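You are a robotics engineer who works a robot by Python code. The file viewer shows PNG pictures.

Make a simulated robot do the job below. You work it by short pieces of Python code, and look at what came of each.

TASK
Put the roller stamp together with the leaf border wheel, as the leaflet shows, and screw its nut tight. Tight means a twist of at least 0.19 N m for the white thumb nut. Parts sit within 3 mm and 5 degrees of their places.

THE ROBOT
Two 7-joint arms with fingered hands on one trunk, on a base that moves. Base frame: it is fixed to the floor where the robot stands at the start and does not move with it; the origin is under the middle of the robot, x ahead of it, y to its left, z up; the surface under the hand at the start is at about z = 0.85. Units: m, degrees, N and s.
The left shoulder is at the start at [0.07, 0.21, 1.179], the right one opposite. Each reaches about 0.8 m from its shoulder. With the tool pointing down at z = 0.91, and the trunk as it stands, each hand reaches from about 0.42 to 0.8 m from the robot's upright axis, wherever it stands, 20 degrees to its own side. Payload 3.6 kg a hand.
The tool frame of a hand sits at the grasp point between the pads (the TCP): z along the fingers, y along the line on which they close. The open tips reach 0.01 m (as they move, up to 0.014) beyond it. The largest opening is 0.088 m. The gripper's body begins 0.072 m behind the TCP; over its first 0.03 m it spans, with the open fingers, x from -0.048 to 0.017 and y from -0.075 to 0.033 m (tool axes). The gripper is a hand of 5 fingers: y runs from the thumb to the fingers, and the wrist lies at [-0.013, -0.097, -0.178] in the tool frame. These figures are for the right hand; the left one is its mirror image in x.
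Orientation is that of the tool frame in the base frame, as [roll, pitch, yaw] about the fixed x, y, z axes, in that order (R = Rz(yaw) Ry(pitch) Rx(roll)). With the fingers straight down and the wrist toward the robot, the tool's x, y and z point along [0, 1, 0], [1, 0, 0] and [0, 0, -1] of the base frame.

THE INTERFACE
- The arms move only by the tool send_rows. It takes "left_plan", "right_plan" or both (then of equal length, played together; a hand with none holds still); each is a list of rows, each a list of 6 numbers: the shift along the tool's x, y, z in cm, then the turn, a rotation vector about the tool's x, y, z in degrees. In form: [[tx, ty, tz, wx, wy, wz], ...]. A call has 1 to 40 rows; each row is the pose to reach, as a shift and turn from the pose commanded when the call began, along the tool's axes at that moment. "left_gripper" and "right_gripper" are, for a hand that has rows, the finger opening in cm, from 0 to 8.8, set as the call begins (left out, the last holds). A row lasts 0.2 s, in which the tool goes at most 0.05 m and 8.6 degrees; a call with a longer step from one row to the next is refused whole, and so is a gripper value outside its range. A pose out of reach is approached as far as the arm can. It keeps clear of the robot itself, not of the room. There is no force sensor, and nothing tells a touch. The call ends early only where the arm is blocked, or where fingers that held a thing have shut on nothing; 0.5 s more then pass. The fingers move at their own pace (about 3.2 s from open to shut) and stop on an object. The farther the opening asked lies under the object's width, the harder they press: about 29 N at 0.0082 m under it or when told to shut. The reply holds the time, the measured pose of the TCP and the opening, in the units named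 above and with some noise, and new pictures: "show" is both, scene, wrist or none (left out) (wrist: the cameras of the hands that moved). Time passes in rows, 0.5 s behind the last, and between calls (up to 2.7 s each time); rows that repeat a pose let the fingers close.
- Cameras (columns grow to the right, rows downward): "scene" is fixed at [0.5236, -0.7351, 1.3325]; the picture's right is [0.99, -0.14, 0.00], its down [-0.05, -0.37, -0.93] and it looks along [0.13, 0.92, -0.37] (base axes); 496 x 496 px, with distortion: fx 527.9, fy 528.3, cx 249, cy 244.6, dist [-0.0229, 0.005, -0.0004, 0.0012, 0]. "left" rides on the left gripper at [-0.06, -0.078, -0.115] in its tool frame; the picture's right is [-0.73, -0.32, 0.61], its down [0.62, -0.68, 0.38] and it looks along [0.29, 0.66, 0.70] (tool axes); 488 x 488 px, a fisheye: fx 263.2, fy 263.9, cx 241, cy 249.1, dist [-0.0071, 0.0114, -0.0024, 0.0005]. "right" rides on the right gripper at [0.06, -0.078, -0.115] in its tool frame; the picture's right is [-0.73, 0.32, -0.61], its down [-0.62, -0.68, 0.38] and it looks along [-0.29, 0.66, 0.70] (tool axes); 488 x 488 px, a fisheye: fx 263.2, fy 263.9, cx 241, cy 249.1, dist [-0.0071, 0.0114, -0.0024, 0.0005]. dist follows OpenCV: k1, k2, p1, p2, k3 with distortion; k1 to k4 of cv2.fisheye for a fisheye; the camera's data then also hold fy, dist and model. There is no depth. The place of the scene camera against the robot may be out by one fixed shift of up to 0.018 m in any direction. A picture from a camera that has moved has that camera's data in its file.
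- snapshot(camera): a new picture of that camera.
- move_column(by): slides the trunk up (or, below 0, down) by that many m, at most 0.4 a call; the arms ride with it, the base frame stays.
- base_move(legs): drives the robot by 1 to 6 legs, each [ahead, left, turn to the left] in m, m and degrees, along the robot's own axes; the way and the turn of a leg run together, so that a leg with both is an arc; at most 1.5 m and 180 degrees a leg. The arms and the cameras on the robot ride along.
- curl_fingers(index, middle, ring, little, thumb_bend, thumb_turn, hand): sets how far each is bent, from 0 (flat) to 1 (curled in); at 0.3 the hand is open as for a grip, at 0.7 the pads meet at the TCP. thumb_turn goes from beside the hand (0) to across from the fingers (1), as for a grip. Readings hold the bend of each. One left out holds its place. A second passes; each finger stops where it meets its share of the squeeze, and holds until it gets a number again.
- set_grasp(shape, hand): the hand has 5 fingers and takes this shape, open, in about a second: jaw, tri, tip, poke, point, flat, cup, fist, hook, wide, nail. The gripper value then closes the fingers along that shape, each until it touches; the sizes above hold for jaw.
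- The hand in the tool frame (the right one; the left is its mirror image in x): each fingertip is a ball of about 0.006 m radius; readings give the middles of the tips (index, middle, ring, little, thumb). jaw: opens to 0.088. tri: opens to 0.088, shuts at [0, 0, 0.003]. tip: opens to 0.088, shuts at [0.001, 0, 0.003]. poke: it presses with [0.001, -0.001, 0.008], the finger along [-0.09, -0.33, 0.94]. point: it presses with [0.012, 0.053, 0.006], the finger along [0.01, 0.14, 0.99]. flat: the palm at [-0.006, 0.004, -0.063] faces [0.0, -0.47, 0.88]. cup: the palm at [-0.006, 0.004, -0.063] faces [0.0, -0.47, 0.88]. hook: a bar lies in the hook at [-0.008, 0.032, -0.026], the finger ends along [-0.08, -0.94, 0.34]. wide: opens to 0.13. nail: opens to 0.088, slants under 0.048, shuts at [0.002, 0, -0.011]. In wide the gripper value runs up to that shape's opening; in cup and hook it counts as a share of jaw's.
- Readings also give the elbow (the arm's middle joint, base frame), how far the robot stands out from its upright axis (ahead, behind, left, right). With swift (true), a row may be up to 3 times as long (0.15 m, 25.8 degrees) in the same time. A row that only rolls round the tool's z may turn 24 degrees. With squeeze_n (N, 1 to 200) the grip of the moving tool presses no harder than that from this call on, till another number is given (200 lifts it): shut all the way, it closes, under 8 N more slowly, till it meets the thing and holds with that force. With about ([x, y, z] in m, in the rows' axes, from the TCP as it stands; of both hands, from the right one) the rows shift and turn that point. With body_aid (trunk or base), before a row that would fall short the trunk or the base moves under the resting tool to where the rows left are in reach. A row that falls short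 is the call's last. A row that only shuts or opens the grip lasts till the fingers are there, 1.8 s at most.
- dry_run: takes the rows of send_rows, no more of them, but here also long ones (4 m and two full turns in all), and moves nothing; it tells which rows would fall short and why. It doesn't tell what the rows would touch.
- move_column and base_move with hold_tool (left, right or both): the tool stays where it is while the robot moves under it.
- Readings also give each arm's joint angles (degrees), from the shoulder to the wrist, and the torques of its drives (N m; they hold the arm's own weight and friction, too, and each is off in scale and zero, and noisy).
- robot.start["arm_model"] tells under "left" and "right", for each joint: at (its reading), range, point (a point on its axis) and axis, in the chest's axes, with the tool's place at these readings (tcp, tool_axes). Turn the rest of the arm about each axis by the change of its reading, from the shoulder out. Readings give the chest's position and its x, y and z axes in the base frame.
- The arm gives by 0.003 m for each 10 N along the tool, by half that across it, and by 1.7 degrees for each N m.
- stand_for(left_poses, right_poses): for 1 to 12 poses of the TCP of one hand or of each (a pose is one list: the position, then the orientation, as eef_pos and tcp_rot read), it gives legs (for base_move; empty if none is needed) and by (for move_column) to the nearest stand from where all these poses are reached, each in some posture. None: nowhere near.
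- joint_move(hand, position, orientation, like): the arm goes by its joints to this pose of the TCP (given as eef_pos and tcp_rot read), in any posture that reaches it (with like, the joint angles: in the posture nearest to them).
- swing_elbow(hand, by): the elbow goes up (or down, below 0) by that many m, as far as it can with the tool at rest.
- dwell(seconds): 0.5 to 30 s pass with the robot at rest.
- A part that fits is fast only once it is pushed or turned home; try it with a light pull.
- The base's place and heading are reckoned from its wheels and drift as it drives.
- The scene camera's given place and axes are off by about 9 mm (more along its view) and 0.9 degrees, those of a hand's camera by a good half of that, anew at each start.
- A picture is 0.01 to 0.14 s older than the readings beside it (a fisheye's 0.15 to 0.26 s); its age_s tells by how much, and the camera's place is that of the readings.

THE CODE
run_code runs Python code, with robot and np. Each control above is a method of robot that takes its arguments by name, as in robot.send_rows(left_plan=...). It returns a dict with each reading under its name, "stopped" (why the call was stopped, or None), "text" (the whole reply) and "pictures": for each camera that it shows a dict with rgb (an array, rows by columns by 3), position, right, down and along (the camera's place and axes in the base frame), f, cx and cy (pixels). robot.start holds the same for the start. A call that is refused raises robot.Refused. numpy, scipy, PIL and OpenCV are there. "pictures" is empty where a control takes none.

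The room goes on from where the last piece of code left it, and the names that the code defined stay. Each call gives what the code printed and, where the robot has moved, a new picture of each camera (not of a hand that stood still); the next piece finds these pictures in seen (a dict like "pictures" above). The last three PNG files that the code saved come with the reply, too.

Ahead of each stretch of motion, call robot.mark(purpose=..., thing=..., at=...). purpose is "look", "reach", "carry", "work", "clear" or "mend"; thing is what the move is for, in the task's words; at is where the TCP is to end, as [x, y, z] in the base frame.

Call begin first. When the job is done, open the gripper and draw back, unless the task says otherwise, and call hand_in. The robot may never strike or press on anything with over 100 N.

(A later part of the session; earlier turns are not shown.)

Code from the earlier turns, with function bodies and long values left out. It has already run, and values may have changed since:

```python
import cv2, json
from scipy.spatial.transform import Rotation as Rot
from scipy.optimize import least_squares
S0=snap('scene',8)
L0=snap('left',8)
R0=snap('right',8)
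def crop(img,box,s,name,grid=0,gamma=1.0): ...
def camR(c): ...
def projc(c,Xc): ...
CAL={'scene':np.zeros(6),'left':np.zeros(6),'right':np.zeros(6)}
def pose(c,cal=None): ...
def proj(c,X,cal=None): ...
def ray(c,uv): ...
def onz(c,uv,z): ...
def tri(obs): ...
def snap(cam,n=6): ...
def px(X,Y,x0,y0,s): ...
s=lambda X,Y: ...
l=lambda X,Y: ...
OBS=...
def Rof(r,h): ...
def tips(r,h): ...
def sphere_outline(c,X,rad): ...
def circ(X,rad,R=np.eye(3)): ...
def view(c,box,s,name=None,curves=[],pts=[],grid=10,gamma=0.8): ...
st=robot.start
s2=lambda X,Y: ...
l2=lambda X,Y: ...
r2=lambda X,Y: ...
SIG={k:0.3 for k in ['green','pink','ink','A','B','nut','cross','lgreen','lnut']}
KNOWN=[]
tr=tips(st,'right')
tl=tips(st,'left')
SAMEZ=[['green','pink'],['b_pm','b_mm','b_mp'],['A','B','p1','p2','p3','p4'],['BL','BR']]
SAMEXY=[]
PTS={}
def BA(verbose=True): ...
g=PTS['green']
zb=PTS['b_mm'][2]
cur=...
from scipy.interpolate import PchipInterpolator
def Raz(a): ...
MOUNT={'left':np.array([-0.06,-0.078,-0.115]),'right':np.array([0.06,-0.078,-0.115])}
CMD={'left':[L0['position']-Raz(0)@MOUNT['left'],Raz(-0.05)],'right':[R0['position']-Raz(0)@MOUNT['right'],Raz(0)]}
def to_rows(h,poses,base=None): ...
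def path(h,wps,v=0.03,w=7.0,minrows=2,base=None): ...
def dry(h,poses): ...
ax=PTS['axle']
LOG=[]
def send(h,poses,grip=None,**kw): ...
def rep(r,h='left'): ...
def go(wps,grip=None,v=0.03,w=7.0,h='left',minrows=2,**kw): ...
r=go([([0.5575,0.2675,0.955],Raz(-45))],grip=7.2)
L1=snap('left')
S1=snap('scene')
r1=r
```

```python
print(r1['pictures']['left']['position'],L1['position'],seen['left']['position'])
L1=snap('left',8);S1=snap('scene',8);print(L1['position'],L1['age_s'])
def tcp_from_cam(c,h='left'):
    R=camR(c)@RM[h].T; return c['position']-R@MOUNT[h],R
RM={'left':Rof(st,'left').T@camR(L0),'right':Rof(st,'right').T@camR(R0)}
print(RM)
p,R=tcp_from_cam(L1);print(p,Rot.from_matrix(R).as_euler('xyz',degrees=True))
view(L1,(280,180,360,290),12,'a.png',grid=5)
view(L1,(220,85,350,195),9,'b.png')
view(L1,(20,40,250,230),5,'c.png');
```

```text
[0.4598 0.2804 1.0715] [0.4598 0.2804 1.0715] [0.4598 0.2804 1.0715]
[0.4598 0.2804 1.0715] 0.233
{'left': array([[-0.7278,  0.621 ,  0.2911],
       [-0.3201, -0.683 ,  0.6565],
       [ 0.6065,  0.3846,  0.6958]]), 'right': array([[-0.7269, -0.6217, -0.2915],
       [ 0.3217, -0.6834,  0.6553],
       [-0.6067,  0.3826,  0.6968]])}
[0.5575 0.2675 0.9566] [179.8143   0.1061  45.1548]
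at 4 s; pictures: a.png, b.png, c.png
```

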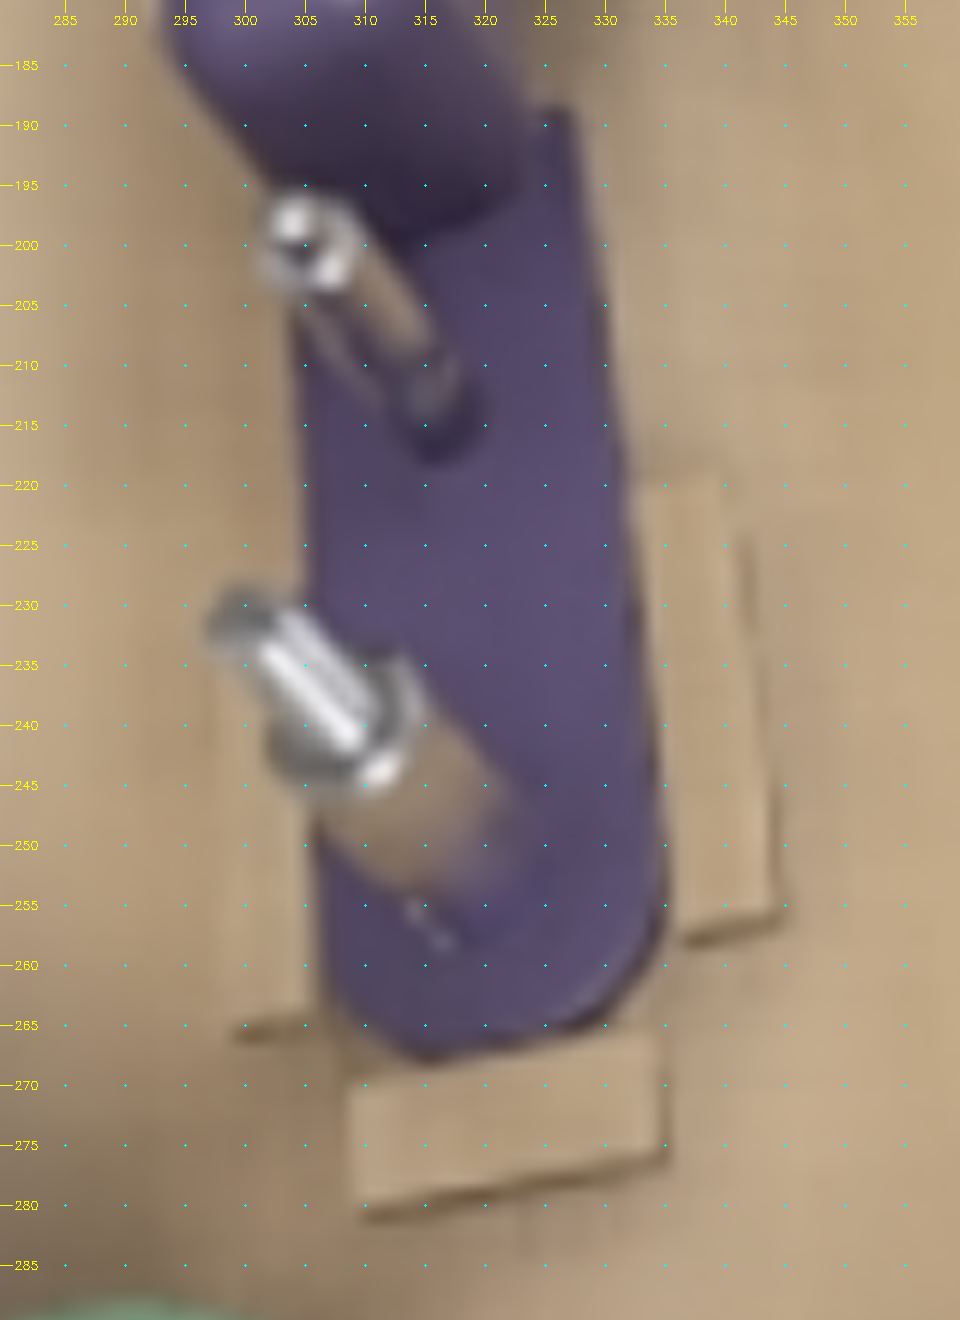

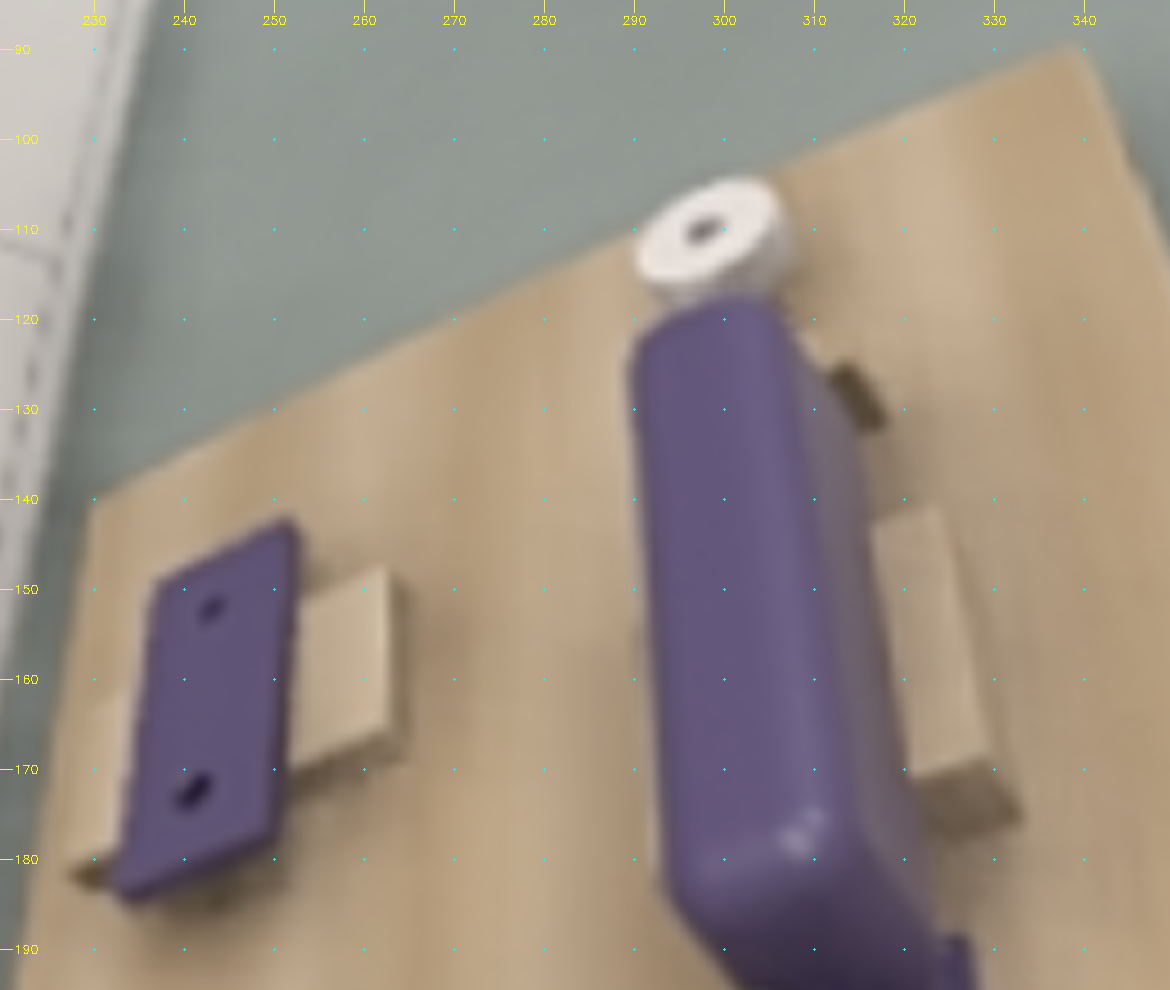

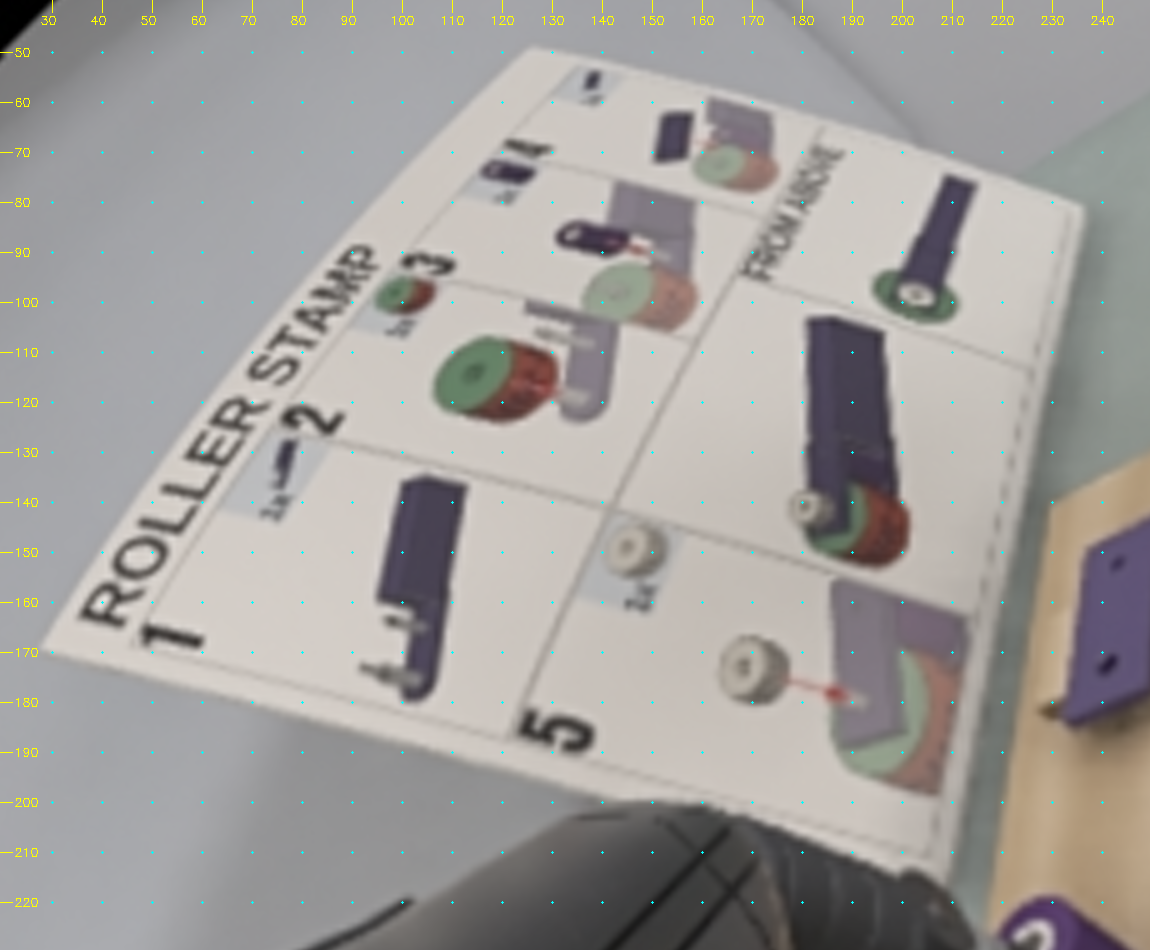

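```python
def add(c,box,s,d):
    for k,(X,Y) in d.items(): OBS.setdefault(k,[]).append((c,px(X,Y,box[0],box[1],s)))
add(L1,(220,85),9,{'nut':(703,230),'B':(211,608),'A':(194,791),'b_pm':(91,502),'b_mm':(1080,42),'p4':(293,513),'p3':(152,584),'p2':(113,893),'p1':(272,832)})
add(L1,(20,40),5,{'TL':(41,648),'BR':(1085,206),'cross':(609,509),'junc':(1035,371),'lgreen':(473,374),'lnut':(915,293)})
add(L1,(170,90),3.5,{'green':(407,807),'b_mp':(801,931)})
add(L1,(280,180),12,{'axle':(245,622),'pin':(288,216),'axsh':(344,722)})
add(S0,(170,235),9,{'axsh':(222,289)})
SAMEXY.append(['axle','axsh'])
tl1=tips(r1,'left')
p,R=tcp_from_cam(L1); tl1=p+np.array(r1['left_fingertips'])@R.T
KNOWN.append((S1,px(191,390,150,170,7),tl1[4],0.7))
NUIS={}
def pose(c,cal=None,nu=None):
    e=(cal or CAL)[c['name']]
    if 'R_' not in c: c['R_']=camR(c)
    R=c['R_']; t=c['position']+R@e[:3]; R=R@Rot.from_rotvec(e[3:6]).as_matrix()
    n=nu if nu is not None else c.get('nu')
    if n is not None: R=Rot.from_rotvec(n[3:]).as_matrix()@R; t=t+n[:3]
    return R,t
def BA(verbose=True,show=None):
    keys=[k for k in OBS if len(OBS[k])>=2]; idx={k:i for i,k in enumerate(keys)}
    cams={}
    for k in keys:
        for c,uv in OBS[k]: cams.setdefault(id(c),[c,[],[],[]]); e=cams[id(c)]; e[1].append(idx[k]);e[2].append(uv);e[3].append(SIG.get(k,0.6))
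    hc=[e[0] for e in cams.values() if e[0]['name']!='scene']; hi={id(c):i for i,c in enumerate(hc)}
    n0=18+3*len(keys)
    x0=np.r_[CAL['scene'],CAL['left'],CAL['right'],np.concatenate([PTS[k] if k in PTS else tri(OBS[k]) for k in keys]),np.concatenate([c.get('nu',np.zeros(6)) for c in hc])]
    def unpack(x): return {'scene':x[:6],'left':x[6:12],'right':x[12:18]},x[18:n0].reshape(-1,3),x[n0:].reshape(-1,6)
    def res(x):
        cal,P,N=unpack(x);o=[cal['scene'][:3]/0.01,cal['scene'][3:]/np.radians(0.7)]
        for h in['left','right']: o+=[cal[h][:3]/0.004,cal[h][3:]/np.radians(0.4)]
        for c,ii,uv,sg in cams.values():
            R,t=pose(c,cal,N[hi[id(c)]] if id(c) in hi else None)
            o.append(((projc(c,(P[ii]-t)@R)-np.array(uv))/np.array(sg)[:,None]).ravel())
        for c in hc: o.append(N[hi[id(c)]]/np.r_[[0.0003]*3,[np.radians(0.06)]*3]/c.get('loose',1))
        for c,uv,X,sg in KNOWN:
            R,t=pose(c,cal,np.zeros(6)); o.append((projc(c,(X-t)@R)[0]-uv)/sg)
        for g in SAMEZ:
            z=np.array([P[idx[k]][2] for k in g if k in idx]); o.append((z-z.mean())/0.0003)
        for g in SAMEXY:
            z=np.array([P[idx[k]][:2] for k in g if k in idx]); o.append(((z-z.mean(0))/0.0001).ravel())
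        return np.concatenate(o)
    sol=least_squares(res,x0,x_scale=1e-3,loss='soft_l1',f_scale=2,max_nfev=25)
    cal,P,N=unpack(sol.x); CAL.update(cal); PTS.update({k:P[idx[k]] for k in keys})
    for c in hc: c['nu']=N[hi[id(c)]]
    cov=np.linalg.inv(sol.jac.T@sol.jac); sc,sp,_=unpack(np.sqrt(np.diag(cov)))
    if verbose:
        for k in cal: print(k,(cal[k][:3]*1000).round(1),np.degrees(cal[k][3:]).round(2),'sd',(sc[k][:3]*1000).round(1),np.degrees(sc[k][3:]).round(2))
        for c in hc: print(' nu',(c['nu'][:3]*1000).round(1),np.degrees(c['nu'][3:]).round(2))
        for k in (show or keys): print(k,PTS[k],(sp[idx[k]]*1000).round(1),[float(np.linalg.norm(proj(c,PTS[k])[0]-uv).round(1)) for c,uv in OBS[k]])
L1['loose']=2
BA()
def model_curves():
    a=PTS['axle'];b=PTS['pin'];zs=PTS['axsh'][2]
    return [circ(a,0.0025),circ([*a[:2],zs],0.005),circ([*a[:2],zs-0.028],0.005),circ(b,0.002),circ([*b[:2],zs],0.003),circ([*b[:2],zs-0.028],0.003)]
view(L1,(280,180,360,290),12,'a.png',model_curves(),grid=5)
view(S0,(175,245,225,300),18,'b.png',model_curves(),grid=5);
```

```text
scene [ 9.5  1.1 -8. ] [-0.53 -0.29  0.64] sd [2.9 2.7 3.6] [0.17 0.17 0.18]
left [-0.3 -1.3 -6.7] [ 0.44  0.44 -0.27] sd [0.8 1.1 1.2] [0.19 0.15 0.14]
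right [2.3 0.7 2.9] [-0.27  0.03 -0.43] sd [1.2 1.3 1.4] [0.26 0.21 0.15]
 nu [ 0.  -0.1  0.1] [-0.02 -0.01 -0.02]
 nu [ 0.   0.2 -0.2] [ 0.03 -0.01  0.05]
 nu [-0.  0. -0.] [-0.    0.01  0.  ]
green [0.5588 0.2687 0.8963] [0.9 0.8 1.4] [0.0, 0.1, 0.1]
pink [0.6293 0.2757 0.8962] [1.1 1.  1.4] [0.0, 0.0]
ink [0.6606 0.1894 0.8953] [1.2 1.  1.4] [0.0, 0.2, 0.1]
A [0.6841 0.099  0.8822] [1.2 1.  1.3] [0.1, 0.1, 0.1, 0.1]
B [0.6957 0.0604 0.8821] [1.2 1.  1.3] [0.1, 0.2, 0.1, 0.2]
nut [ 0.6203 -0.0027  0.8815] [1.1 1.  1.3] [0.2, 0.1, 0.1, 0.1]
axle [0.5551 0.2021 0.916 ] [1.  0.9 1.4] [0.7, 1.0, 0.1]
pin [0.5662 0.1631 0.9053] [1.  1.1 1.4] [0.2, 0.5, 0.2]
p1 [0.6668 0.1083 0.8819] [1.2 1.1 1.3] [0.2, 0.2, 0.2, 0.7]
p2 [0.6931 0.1158 0.882 ] [1.3 1.1 1.3] [0.2, 0.5, 0.2, 0.2]
p3 [0.7126 0.0501 0.882 ] [1.4 1.2 1.3] [0.4, 0.2, 0.4, 0.2]
p4 [0.6859 0.0421 0.882 ] [1.3 1.2 1.3] [0.1, 0.3, 0.3, 0.1]
TL [0.8966 0.1884 1.1139] [2.1 1.4 1.3] [0.3, 0.5, 0.3, 0.8]
BL [0.7524 0.1488 0.8539] [1.6 1.5 1.8] [0.7, 0.6, 0.4]
BR [ 0.8636 -0.2569  0.8539] [2.2 2.1 1.8] [0.0, 0.0, 0.1]
cross [0.8472 0.061  0.9743] [1.7 1.2 1.3] [0.5, 0.3, 0.2, 0.4]
junc [ 0.8245 -0.1021  0.8602] [1.9 1.7 1.7] [0.2, 0.7, 0.1, 0.9]
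b_pm [0.7573 0.0068 0.8686] [1.6 1.3 1.4] [0.3, 0.4, 0.2, 0.3]
b_mm [ 0.5666 -0.0498  0.8685] [1.1 1.2 1.4] [0.5, 0.5, 0.5, 0.2]
b_mp [0.4717 0.2762 0.8685] [1.  1.  1.4] [0.5, 0.8, 0.5]
lgreen [0.896  0.0231 1.0363] [1.9 1.3 1.3] [0.3, 0.2, 0.0, 0.2]
lnut [ 0.859 -0.119  0.909] [1.9 1.6 1.5] [0.1, 0.2, 0.2, 0.4]
axsh [0.5551 0.2021 0.9007] [1.  0.9 1.5] [0.2, 0.3]
at 4 s; pictures: a.png, b.png
```

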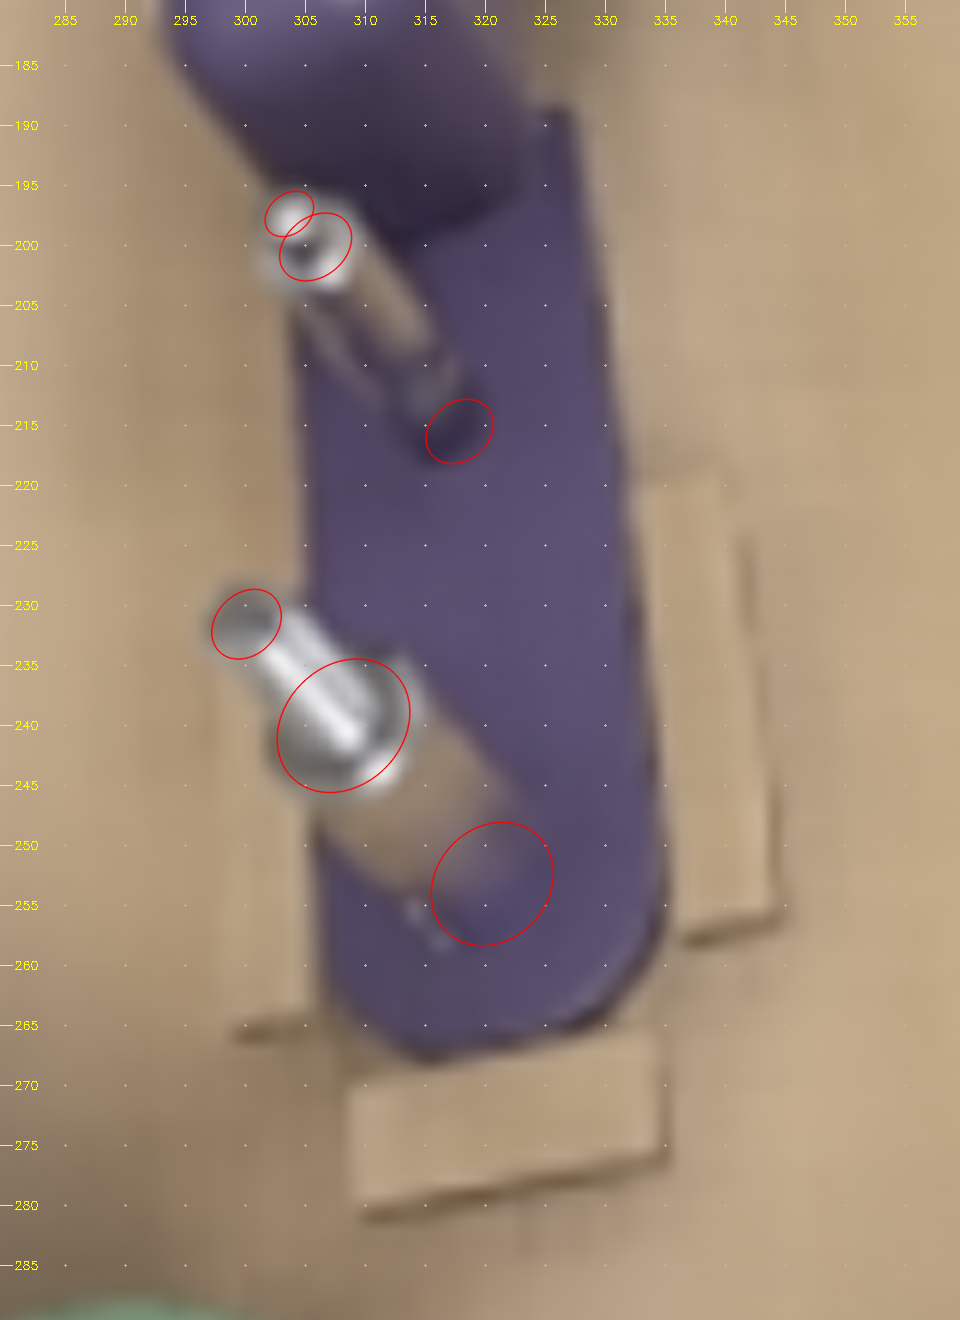

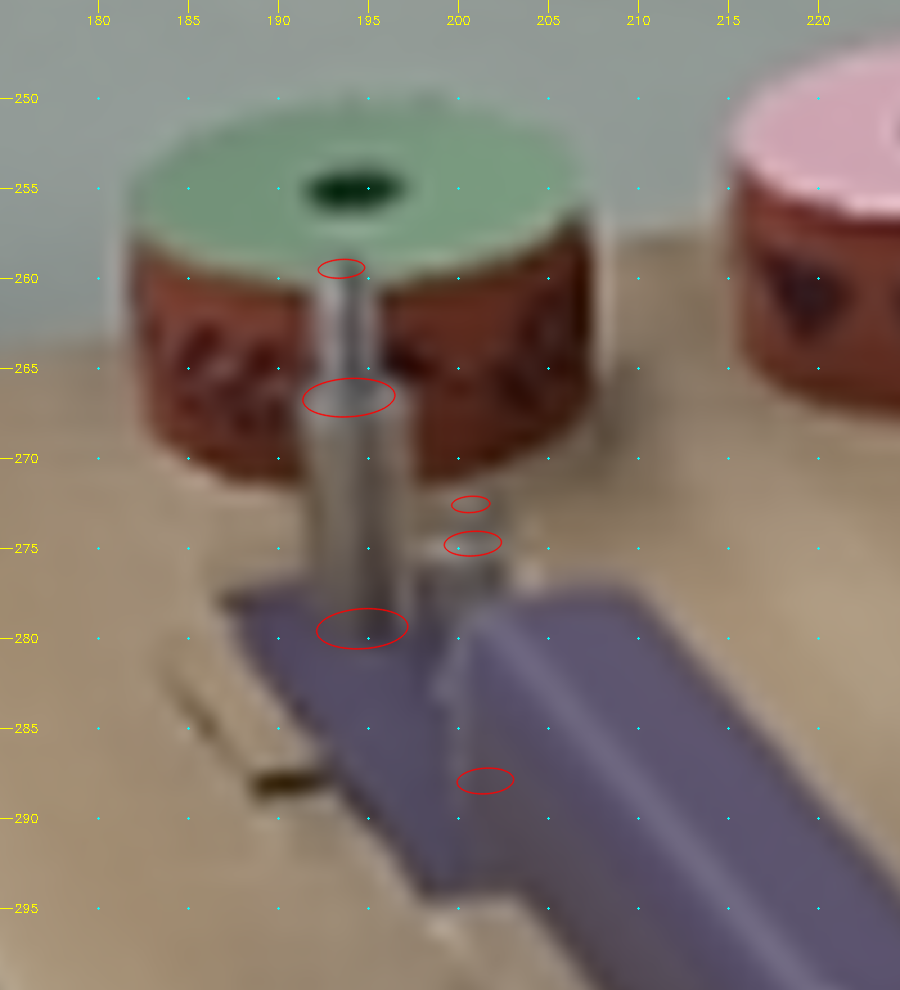

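```python
def path(h,wps,v=0.03,w=7.0,minrows=2,base=None):
    p0,Rb=base or CMD[h]
    Q=[np.r_[p0,0,0,0]]+[np.r_[p,Rot.from_matrix(Rb.T@R).as_rotvec(degrees=True)] for p,R in wps]
    Q=np.array(Q); d=np.diff(Q,axis=0); L=np.maximum(np.linalg.norm(d[:,:3],axis=1)/v,np.linalg.norm(d[:,3:],axis=1)/w)+1e-6
    u=np.r_[0,np.cumsum(L**0.75)]; f=PchipInterpolator(u/u[-1],Q)
    for n in range(minrows,200):
        t=np.arange(n+1)/n; e=t-0.95*np.sin(2*np.pi*t)/(2*np.pi); q=f(e); d=np.diff(q,axis=0)
        if np.linalg.norm(d[:,:3],axis=1).max()<=min(v*1.3,0.049) and np.linalg.norm(d[:,3:],axis=1).max()<=w*1.2: break
    return [(x[:3],Rb@Rot.from_rotvec(x[3:],degrees=True).as_matrix()) for x in q[1:]]
def grip(g,h='left',n=1,**kw): return send(h,[tuple(CMD[h])]*n,g,**kw)
r=go([([0.5588,0.2687,0.888],Raz(-45))],v=0.018)
L2=snap('left');S2=snap('scene');r2_=r
r=grip(0,squeeze_n=10)
L3=snap('left');S3=snap('scene');r3=r
g=PTS['green']
view(L2,(190,130,360,390),4.5,'a.png',model_curves()+[circ(g,0.026),circ(g,0.006)],pts=list(PTS.values()))
view(L3,(190,130,360,390),4.5,'b.png',model_curves()+[circ(g,0.026),circ(g,0.006)],pts=list(PTS.values()))
view(S3,(160,215,260,300),10,'c.png',[sphere_outline(S1,x,0.006) for x in tips(r,'left')]);
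```

```text
t 5.9 stopped None cmd [0.5588 0.2687 0.888 ] pos [0.5576, 0.2689, 0.8891] [179.9, 0.1, 44.9] w 0.0721
   cam-derived tcp [0.5572 0.2688 0.8891]
   tips [[-0.0075, 0.0407, 0.0034], [0.0065, 0.0418, 0.0038], [0.0206, -0.0067, -0.0469], [0.031, -0.007, -0.0526], [-0.0004, -0.0421, 0.003]] bend [0.37, 0.37, 0.95, 0.96, 0.38, 0.98]
   tq [11.26, 3.3, 6.24, 0.85, 0.08, 0.56, -0.04] q [63.7, 60.5, -73.7, 91.5, 89.3, -48.1, -20.5]
t 8.2 stopped None cmd [0.5588 0.2687 0.888 ] pos [0.5577, 0.2693, 0.8888] [-180.0, 0.0, 45.0] w 0.0467
   cam-derived tcp [0.5573 0.2692 0.8889]
   tips [[-0.0067, 0.0288, 0.003], [0.0086, 0.0291, 0.0037], [0.0212, -0.0065, -0.0512], [0.0297, -0.0073, -0.0562], [-0.0003, -0.0313, 0.0027]] bend [0.49, 0.49, 0.99, 1.0, 0.49, 1.0]
   tq [11.7, 2.96, 6.15, 1.0, -0.02, 0.57, 0.03] q [63.6, 60.5, -73.7, 91.4, 89.4, -48.0, -20.6]
at 8 s; pictures: scene, left, a.png, b.png, c.png
```

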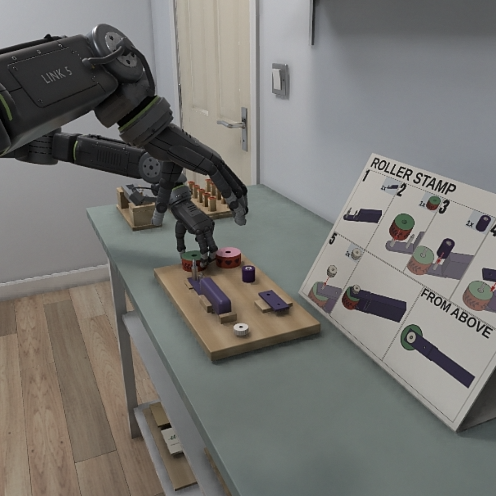

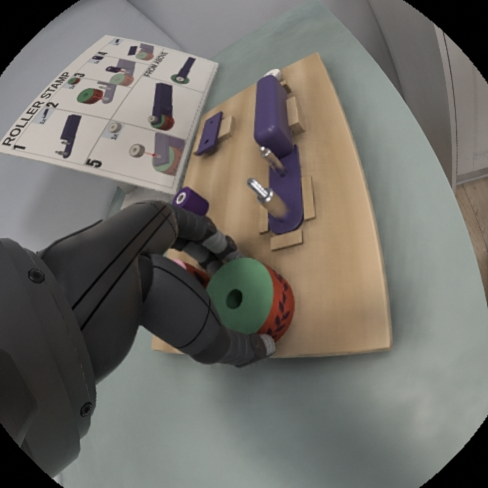

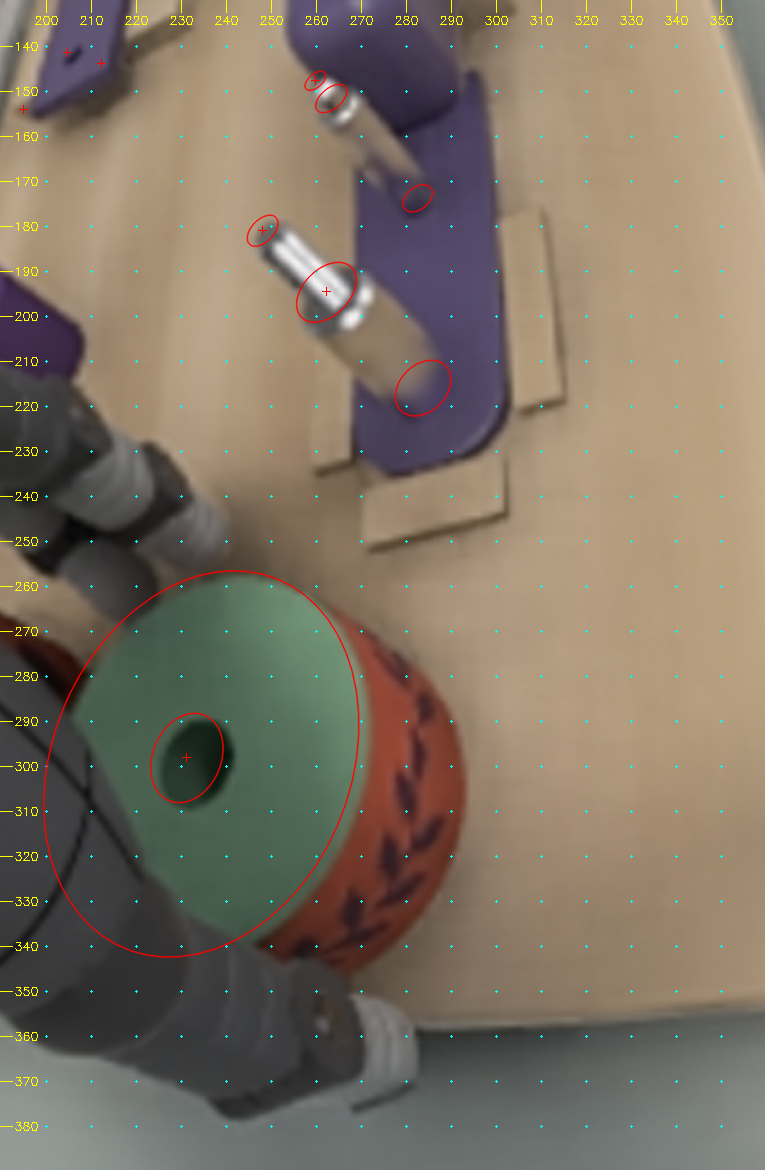

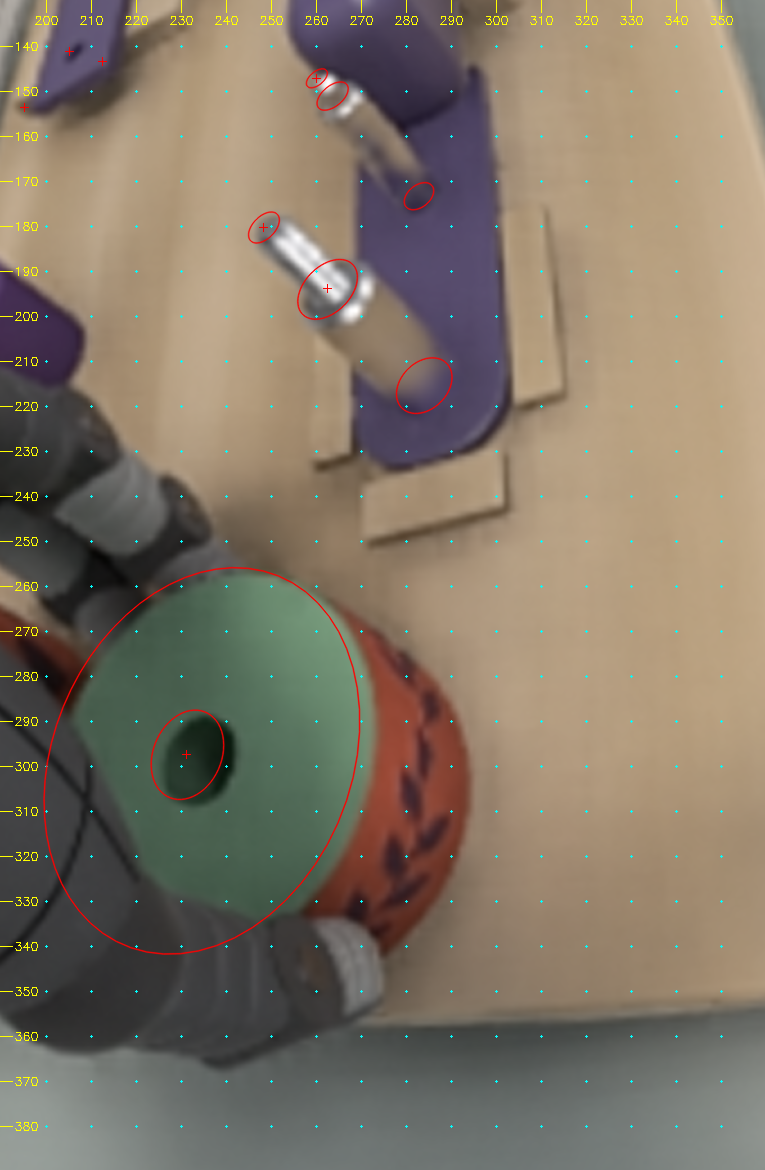

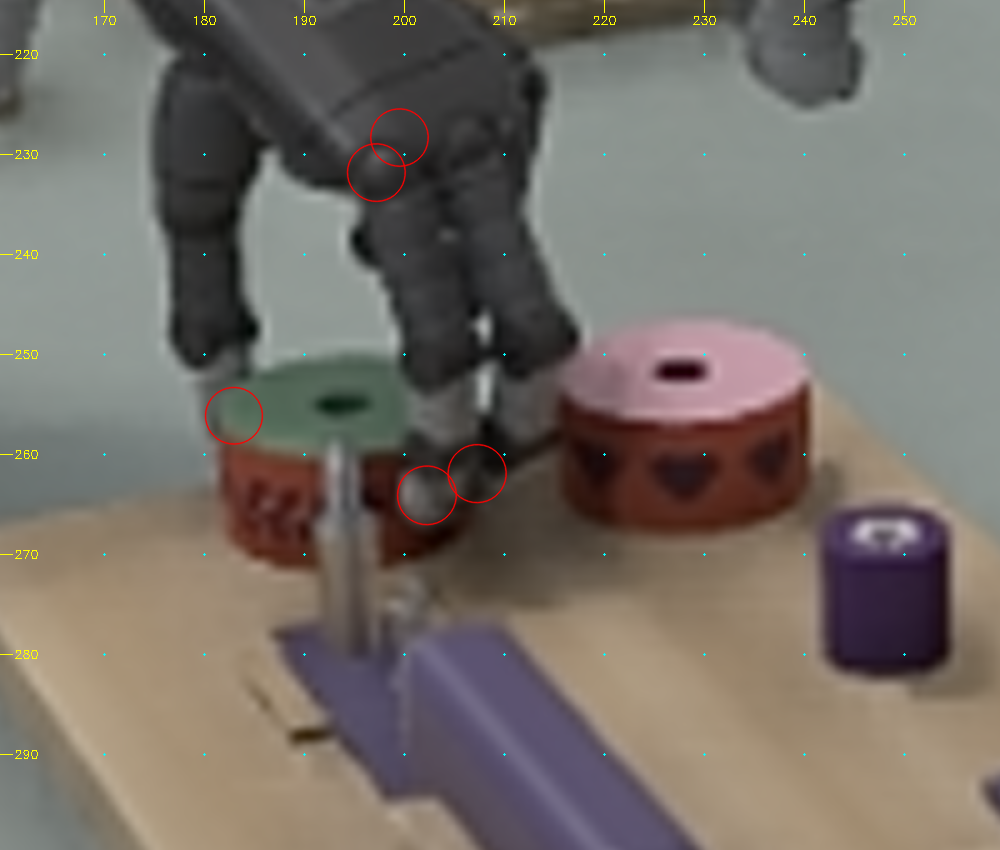

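```python
from scipy.ndimage import map_coordinates
LP=np.array([PTS[k] for k in ['TL','BL','BR','cross','junc','lgreen','lnut']]); Lc=LP.mean(0); Ln=np.linalg.svd(LP-Lc)[2][2]
NRM={k:Ln for k in ['TL','BL','BR','cross','junc','lgreen','lnut']}
def onplane(c,uv,X,n):
    t,v=ray(c,uv); v=np.atleast_2d(v); return (t+v*(((X-t)@n)/(v@n))[:,None])
def samp(c,uv):
    return np.stack([map_coordinates(c['rgb'][:,:,i].astype(float),[uv[:,1],uv[:,0]],order=1,mode='nearest') for i in range(3)],1)
def track(k,c,hw=7,sr=4,ref=None):
    X=PTS[k];n=NRM.get(k,np.array([0,0,1.])); u0=proj(c,X)[0]
    if min(u0)<hw+sr or max(u0)>486-hw-sr or (c['name']!='scene' and np.hypot(*(u0-244))>275): return None
    tc=pose(c)[1]
    def sc(o):
        t=pose(o[0])[1]; a=(X-t)/np.linalg.norm(X-t); b=(X-tc)/np.linalg.norm(X-tc)
        return np.arccos(np.clip(a@b,-1,1))+0.5*abs(np.log(np.linalg.norm(X-t)/o[0]['f']/np.linalg.norm(X-tc)*c['f']))
    cr,ur=ref or min([o for o in OBS[k] if o[0] is not c],key=sc)
    U=4; gx=np.arange(-hw*U,hw*U+1)/U; G=np.stack(np.meshgrid(gx,gx),-1).reshape(-1,2)
    T=samp(cr,proj(cr,onplane(c,u0+G,X,n))+(np.array(ur)-proj(cr,X)[0])).reshape(len(gx),len(gx),3).astype(np.float32)
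    gy=np.arange(-(hw+sr)*U,(hw+sr)*U+1)/U; G2=np.stack(np.meshgrid(gy,gy),-1).reshape(-1,2)
    I=samp(c,u0+G2).reshape(len(gy),len(gy),3).astype(np.float32)
    m=cv2.matchTemplate(I,T,cv2.TM_CCOEFF_NORMED); j,i=np.unravel_index(m.argmax(),m.shape)
    if not(0<i<m.shape[1]-1 and 0<j<m.shape[0]-1): return None
    dx=0.5*(m[j,i-1]-m[j,i+1])/(m[j,i-1]-2*m[j,i]+m[j,i+1]); dy=0.5*(m[j-1,i]-m[j+1,i])/(m[j-1,i]-2*m[j,i]+m[j+1,i])
    return u0+np.array([i+dx,j+dy])/U-sr, float(m[j,i])
def newfeat(k,c,uv,X0,n=np.array([0,0,1.]),sig=0.3):
    PTS[k]=onplane(c,uv,np.array(X0),n)[0]; OBS[k]=[(c,np.array(uv,float))]; NRM[k]=n; SIG[k]=sig
for i,(X,Y) in enumerate([(440,110),(665,250),(877,395),(1065,550),(245,400),(265,565),(412,495),(875,560),(850,605),(1020,515),(830,360),(550,325),(435,660),(690,770),(500,65),(690,185),(900,335),(790,725),(985,860),(975,750),(232,630),(335,290)]):
    newfeat('lf%d'%i,R0,px(X,Y,60,0,4.5),Lc,Ln)
for k,(X,Y,z) in {'j1':(365,1205,0.873),'j2':(662,1150,0.873),'j3':(772,912,0.873),'j4':(240,1025,0.873),'j5':(565,105,0.874)}.items():
    newfeat(k,L1,px(X,Y,280,180,12),[0,0,z],sig=0.4)
for k,(X,Y,z) in {'k1':(388,728,0.878),'k2':(388,568,0.878),'k3':(985,752,0.882)}.items():
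    newfeat(k,L1,px(X,Y,220,85,9),[0,0,z],sig=0.5)
STATIC=[k for k in PTS if k[:2]=='lf' or k[0] in 'jk' or k[:2]=='b_']+['lgreen','lnut','cross','pink']
def autotrack(c,keys,thr=0.93):
    got=[]
    for k in keys:
        if any(o[0] is c for o in OBS[k]): continue
        t=track(k,c)
        if t and t[1]>thr: OBS[k].append((c,t[0])); got.append(k)
    return got
for c in [S0,L0,L1,L2,L3]:
    print(autotrack(c,[k for k in STATIC if c is not S0 or k[:2]=='lf']+['A','B','ink']))
add(L2,(190,130),4.5,{'green':(196.5,763)})
import time;t0=time.time();BA();print(time.time()-t0)
view(L3,(235,135,320,255),10,'a.png',model_curves(),grid=5);
```

```text
['lf0', 'lf1', 'lf2', 'lf4', 'lf5', 'lf6', 'lf7', 'lf8', 'lf10', 'lf11', 'lf12', 'lf13', 'lf14', 'lf20', 'lf21']
['lf0', 'lf1', 'lf2', 'lf4', 'lf5', 'lf6', 'lf7', 'lf8', 'lf10', 'lf11', 'lf12', 'lf13', 'lf14', 'lf15', 'lf17', 'lf19', 'lf20', 'lf21', 'j3', 'j4', 'j5', 'k1', 'k3']
['lf0', 'lf1', 'lf2', 'lf3', 'lf4', 'lf5', 'lf6', 'lf7', 'lf8', 'lf9', 'lf10', 'lf11', 'lf12', 'lf13', 'lf14', 'lf15', 'lf16', 'lf17', 'lf19', 'lf20', 'lf21']
['junc', 'b_mm', 'b_mp', 'lf0', 'lf1', 'lf2', 'lf3', 'lf4', 'lf5', 'lf6', 'lf7', 'lf8', 'lf9', 'lf10', 'lf11', 'lf12', 'lf13', 'lf15', 'lf16', 'lf17', 'lf19', 'lf20', 'lf21', 'j1', 'j2', 'j3', 'j4', 'j5', 'k1', 'k3', 'lgreen', 'lnut', 'cross', 'A', 'B']
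['junc', 'b_mm', 'b_mp', 'lf0', 'lf1', 'lf2', 'lf3', 'lf4', 'lf5', 'lf6', 'lf7', 'lf8', 'lf9', 'lf10', 'lf11', 'lf12', 'lf13', 'lf15', 'lf16', 'lf17', 'lf19', 'lf20', 'lf21', 'j1', 'j2', 'j3', 'j4', 'j5', 'k1', 'k2', 'k3', 'lgreen', 'lnut', 'cross', 'A', 'B', 'ink']
scene [ 9.7 -0.  -9.6] [-0.65 -0.28  0.75] sd [2.7 2.1 2.8] [0.13 0.15 0.14]
left [-0.5 -0.8 -7.6] [ 0.41  0.34 -0.28] sd [0.6 0.9 1. ] [0.14 0.1  0.12]
right [2.3 0.8 2.5] [-0.37  0.06 -0.38] sd [1.1 1.1 1.2] [0.22 0.17 0.13]
 nu [-0.1 -0.1  0. ] [ 0.01  0.01 -0.13]
 nu [-0.1  0.5 -1. ] [ 0.    0.06 -0.04]
 nu [ 0.1 -0.2  0.2] [-0.   -0.03  0.03]
 nu [-0.  0. -0.] [-0.01  0.01 -0.  ]
 nu [0.  0.1 0. ] [-0.02  0.02  0.08]
green [0.5589 0.2696 0.8947] [0.8 0.7 1.1] [0.1, 0.2, 0.1, 0.1]
pink [0.6299 0.2763 0.8948] [1.  0.8 1.1] [0.1, 0.1]
ink [0.661  0.1894 0.8942] [1.  0.8 1.1] [0.0, 0.2, 0.3, 0.1]
A [0.6847 0.0992 0.881 ] [1.  0.8 1. ] [0.2, 0.3, 0.1, 0.2, 0.2, 0.1]
B [0.6962 0.0604 0.881 ] [1.  0.9 1. ] [0.1, 0.4, 0.0, 0.2, 0.1, 0.2]
nut [ 0.6203 -0.0028  0.8806] [0.9 0.9 1.1] [0.1, 0.0, 0.1, 0.1]
axle [0.5551 0.2026 0.9149] [0.9 0.8 1.3] [0.8, 0.9, 0.1]
pin [0.5662 0.1634 0.9041] [0.9 1.  1.3] [0.4, 0.6, 0.3]
p1 [0.6672 0.1083 0.8808] [1.1 1.  1.1] [0.2, 0.3, 0.2, 0.7]
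p2 [0.6936 0.1159 0.8809] [1.1 1.  1.1] [0.2, 0.5, 0.2, 0.2]
p3 [0.713  0.0499 0.8808] [1.2 1.1 1.1] [0.4, 0.3, 0.4, 0.3]
p4 [0.6863 0.0419 0.8809] [1.1 1.1 1.1] [0.1, 0.2, 0.3, 0.1]
TL [0.8979 0.1884 1.1135] [1.8 1.3 1.2] [0.2, 0.5, 0.3, 0.4]
BL [0.753  0.1487 0.8528] [1.4 1.4 1.4] [0.8, 0.6, 0.4]
BR [ 0.8641 -0.2579  0.8528] [1.8 1.9 1.4] [0.1, 0.2, 0.0]
cross [0.8485 0.061  0.9735] [1.4 1.2 1.1] [0.7, 0.6, 0.4, 0.3, 0.3, 0.3]
junc [ 0.8249 -0.1028  0.8586] [1.5 1.5 1.3] [0.5, 0.9, 0.2, 0.6, 0.4, 0.4]
b_pm [0.7579 0.0064 0.8674] [1.3 1.3 1.1] [0.4, 0.3, 0.2, 0.4]
b_mm [ 0.5664 -0.0499  0.8673] [0.9 1.1 1.1] [0.7, 0.6, 0.6, 0.0, 0.2, 0.2]
b_mp [0.471  0.2771 0.8673] [0.8 0.7 1.1] [0.7, 1.0, 0.4, 0.1, 0.2]
lgreen [0.897  0.0226 1.0357] [1.5 1.3 1. ] [0.2, 0.3, 0.0, 0.1, 0.1, 0.0]
lnut [ 0.8594 -0.1201  0.9085] [1.5 1.5 1.2] [0.3, 0.4, 0.3, 0.2, 0.3, 0.2]
axsh [0.5551 0.2026 0.8994] [0.9 0.8 1.3] [0.2, 0.4]
lf0 [0.8807 0.1684 1.0758] [1.5 1.1 1. ] [0.1, 0.1, 0.2, 0.1, 0.1, 0.0]
lf1 [0.9076 0.068  1.0745] [1.6 1.2 1. ] [0.0, 0.1, 0.1, 0.1, 0.1, 0.1]
lf2 [ 0.9349 -0.0281  1.0758] [1.7 1.4 1.1] [0.1, 0.0, 0.1, 0.1, 0.0, 0.1]
lf3 [ 0.9616 -0.1264  1.0754] [2.2 1.7 1.2] [0.1, 0.1, 0.0, 0.0]
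lf4 [0.8176 0.1493 0.9624] [1.3 1.  1.1] [0.0, 0.1, 0.1, 0.1, 0.1, 0.0]
lf5 [0.8037 0.1025 0.9177] [1.2 1.  1.1] [0.0, 0.0, 0.1, 0.1, 0.1, 0.0]
lf6 [0.838  0.0742 0.9621] [1.3 1.1 1.1] [0.0, 0.1, 0.1, 0.1, 0.0, 0.0]
lf7 [ 0.9194 -0.0742  1.0292] [1.6 1.4 1.1] [0.1, 0.2, 0.0, 0.1, 0.0, 0.0]
lf8 [ 0.9102 -0.0801  1.0111] [1.6 1.4 1.1] [0.0, 0.1, 0.0, 0.0, 0.1, 0.1]
lf9 [ 0.9544 -0.1025  1.0743] [2.1 1.6 1.1] [0.1, 0.1, 0.0, 0.0]
lf10 [ 0.9285 -0.0057  1.0758] [1.6 1.4 1.1] [0.1, 0.1, 0.1, 0.1, 0.1, 0.1]
lf11 [0.8797 0.0785 1.033 ] [1.5 1.2 1. ] [0.1, 0.3, 0.1, 0.0, 0.1, 0.1]
lf12 [0.8249 0.0262 0.9183] [1.3 1.2 1.1] [0.1, 0.1, 0.1, 0.0, 0.1, 0.0]
lf13 [ 0.8622 -0.0798  0.9311] [1.5 1.4 1.1] [0.2, 0.2, 0.1, 0.1, 0.2, 0.1]
lf14 [0.8957 0.1648 1.0991] [1.6 1.2 1.1] [0.1, 0.1, 0.1, 0.1]
lf15 [0.9184 0.0796 1.0977] [1.7 1.3 1. ] [0.0, 0.1, 0.0, 0.1, 0.0]
lf16 [ 0.9449 -0.0171  1.0977] [1.9 1.4 1.1] [0.1, 0.1, 0.0, 0.1]
lf17 [ 0.8865 -0.097   0.964 ] [1.7 1.5 1.2] [0.1, 0.1, 0.1, 0.1, 0.1]
lf19 [ 0.9235 -0.1618  0.996 ] [2.  1.8 1.2] [0.1, 0.1, 0.1, 0.1, 0.1]
lf20 [0.7899 0.0979 0.893 ] [1.2 1.  1.1] [0.1, 0.1, 0.1, 0.1, 0.0, 0.0]
lf21 [0.8449 0.1496 1.0076] [1.4 1.1 1. ] [0.1, 0.1, 0.1, 0.1, 0.1, 0.0]
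j1 [0.5593 0.2286 0.8713] [1.5 1.  2.2] [0.0, 0.1, 0.1]
j2 [0.5373 0.222  0.8706] [1.3 1.1 2.3] [0.3, 0.2, 0.0]
j3 [0.5331 0.2027 0.8689] [1.  1.  1.8] [0.2, 0.2, 0.1, 0.1]
j4 [0.5744 0.2149 0.8699] [1.3 0.9 1.7] [0.2, 0.1, 0.0, 0.1]
j5 [0.5619 0.1317 0.8713] [1.  1.2 1.5] [0.3, 0.2, 0.2, 0.1]
k1 [0.6573 0.0878 0.8743] [1.7 1.7 1.6] [0.2, 0.2, 0.0, 0.1]
k2 [0.668  0.0535 0.8745] [3.6 3.9 2.9] [0.0, 0.0]
k3 [0.559  0.1121 0.8801] [1.  1.4 1.5] [0.1, 0.1, 0.1, 0.0]
2.2895257472991943
at 8 s; pictures: a.png
```

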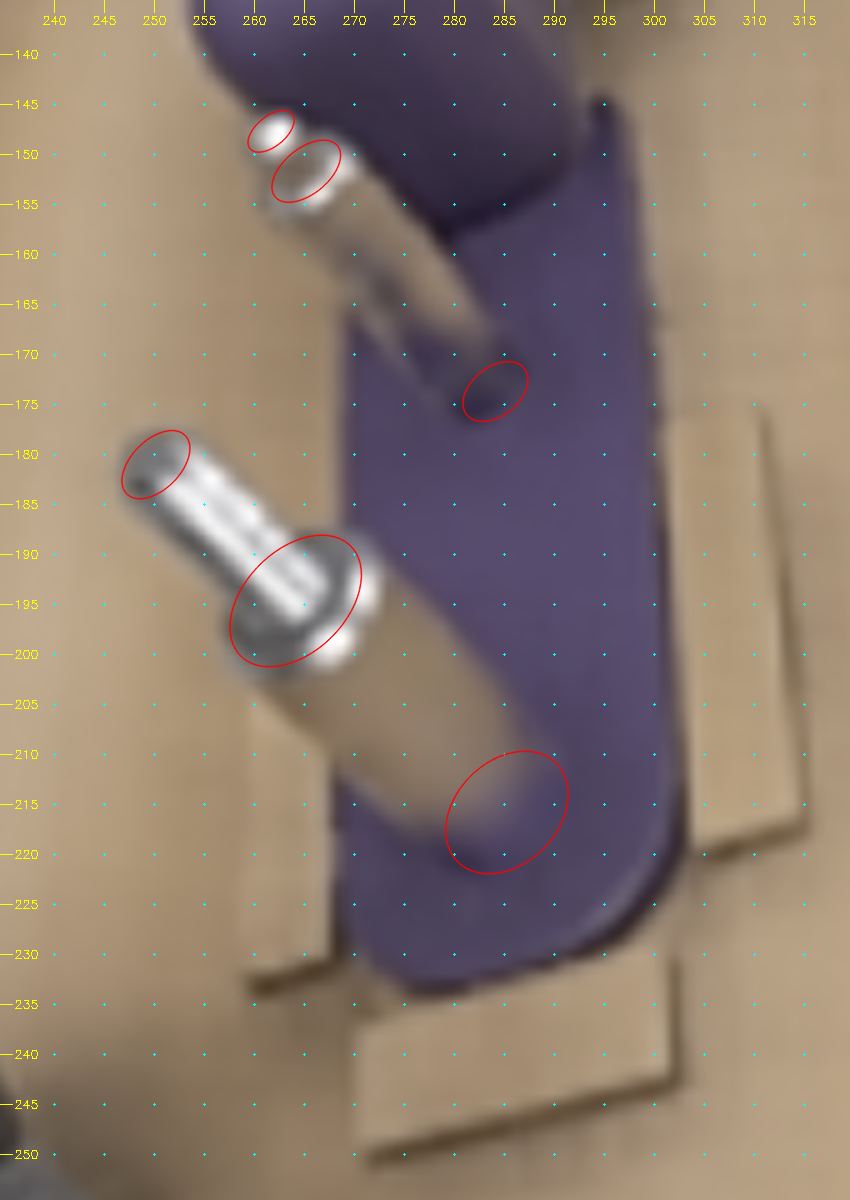

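```python
add(L3,(235,135),10,{'axle':(157,465),'axsh':(300,604),'pin':(270,133),'pinsh':(305,178)})
add(L1,(280,180),12,{'pinsh':(310,246)}); add(S0,(175,245),18,{'pinsh':(464,548)})
SAMEXY.append(['pin','pinsh']); SAMEZ.append(['axsh','pinsh'])
BA(show=['green','axle','axsh','pin','pinsh'])
gw=onz(L3,px(199.5,760,190,130,4.5),PTS['green'][2]); print(gw)
p,R=tcp_from_cam(L3); off=R.T@(gw-p); print('in hand',off)
Rc,tc=pose(L3); gcam=Rc.T@(gw-tc); ncam=Rc.T@np.array([0,0,1.])
Rt=Raz(-20); tgt=np.r_[PTS['axle'][:2],PTS['axle'][2]+0.030]-Rt@off
print(tgt)
robot.mark(purpose='carry',thing='leaf border wheel',at=[tgt[0],tgt[1],0.893])
p0=CMD['left'][0]
r=go([(p0+[0,-0.002,0.035],Raz(-43)),(p0*0.6+tgt*0.4+[0,0,0.039],Raz(-33)),(tgt,Rt)],v=0.02)
def locate(c,keys=None,thr=0.93):
    keys=keys or STATIC
    for it in range(2):
        T={k:track(k,c) for k in keys if len(OBS[k])>=2}; T={k:t[0] for k,t in T.items() if t and t[1]>thr}
        X=np.array([PTS[k] for k in T]);U=np.array(list(T.values()))
        def res(n):
            R,t=pose(c,None,n); return np.r_[((projc(c,(X-t)@R)-U)/0.25).ravel(),n/np.r_[[0.0006]*3,[np.radians(0.1)]*3]]
        sol=least_squares(res,np.zeros(6),x_scale=1e-3,loss='soft_l1'); c['nu']=sol.x
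    print('located',len(T),[k for k in T if k[:2]!='lf'],(sol.x[:3]*1000).round(1),np.degrees(sol.x[3:]).round(2),'rms',np.sqrt(np.mean((proj(c,X)-U)**2)).round(2))
    return T
L4=snap('left');S4=snap('scene');r4=r
locate(L4,STATIC+['A','B','ink','nut'])
Rc,tc=pose(L4); gw=tc+Rc@gcam; n=Rc@ncam; print('wheel top',gw,'n',n,'axle',PTS['axle'])
cur=model_curves()+[circ(gw,0.026),circ(gw,0.006),circ(gw-0.026*n,0.026)]
view(L4,(190,200,360,390),6,'a.png',cur)
view(S4,(160,200,250,300),10,'b.png',cur);
```

```text
scene [ 9.7  0.  -9.6] [-0.64 -0.27  0.74] sd [2.7 2.1 2.7] [0.13 0.15 0.14]
left [-0.5 -0.8 -7.6] [ 0.41  0.35 -0.28] sd [0.6 0.9 1. ] [0.14 0.1  0.12]
right [2.3 0.8 2.5] [-0.36  0.06 -0.38] sd [1.1 1.1 1.2] [0.22 0.17 0.13]
 nu [-0.1 -0.1  0. ] [ 0.01  0.01 -0.13]
 nu [-0.1  0.5 -1.1] [-0.    0.05 -0.04]
 nu [ 0.1 -0.2  0.2] [-0.   -0.03  0.03]
 nu [-0.  0. -0.] [-0.01  0.01 -0.  ]
 nu [0.  0.1 0. ] [-0.02  0.02  0.08]
green [0.559  0.2696 0.8947] [0.8 0.7 1.1] [0.1, 0.2, 0.0, 0.1]
axle [0.555  0.2026 0.9148] [0.8 0.7 1.1] [0.9, 0.9, 0.1, 0.0]
axsh [0.555  0.2026 0.8991] [0.8 0.7 1.1] [0.3, 0.5, 0.2]
pin [0.5664 0.1634 0.904 ] [0.8 0.8 1.1] [0.3, 0.7, 0.2, 0.0]
pinsh [0.5664 0.1635 0.8992] [0.8 0.8 1.1] [0.3, 0.4, 0.4]
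[0.5581 0.2699 0.8947]
in hand [ 0.0018 -0.0003 -0.0059]
[0.5547 0.2009 0.9389]
t 10.4 stopped None cmd [0.5547 0.2009 0.9389] pos [0.5529, 0.2014, 0.9401] [-180.0, 0.0, 69.8] w 0.0466
   cam-derived tcp [0.5536 0.2012 0.9405]
   tips [[-0.0067, 0.0288, 0.003], [0.0086, 0.0291, 0.0037], [0.0205, -0.0039, -0.0546], [0.0307, -0.0046, -0.0583], [-0.0003, -0.0313, 0.0027]] bend [0.49, 0.49, 1.0, 1.0, 0.49, 1.0]
   tq [11.56, 0.95, 6.07, 0.61, -0.4, 0.44, 0.03] q [70.8, 56.3, -76.3, 107.8, 58.7, -59.4, 35.5]
located 31 ['junc', 'b_pm', 'b_mm', 'j5', 'k3', 'lgreen', 'lnut', 'cross', 'A', 'B', 'nut'] [-0.3  0.7  0.1] [-0.12 -0.03 -0.24] rms 0.22
wheel top [0.5542 0.2025 0.9466] n [-0.0017 -0.0034  1.    ] axle [0.555  0.2026 0.9148]
at 10 s; pictures: scene, left, a.png, b.png
```

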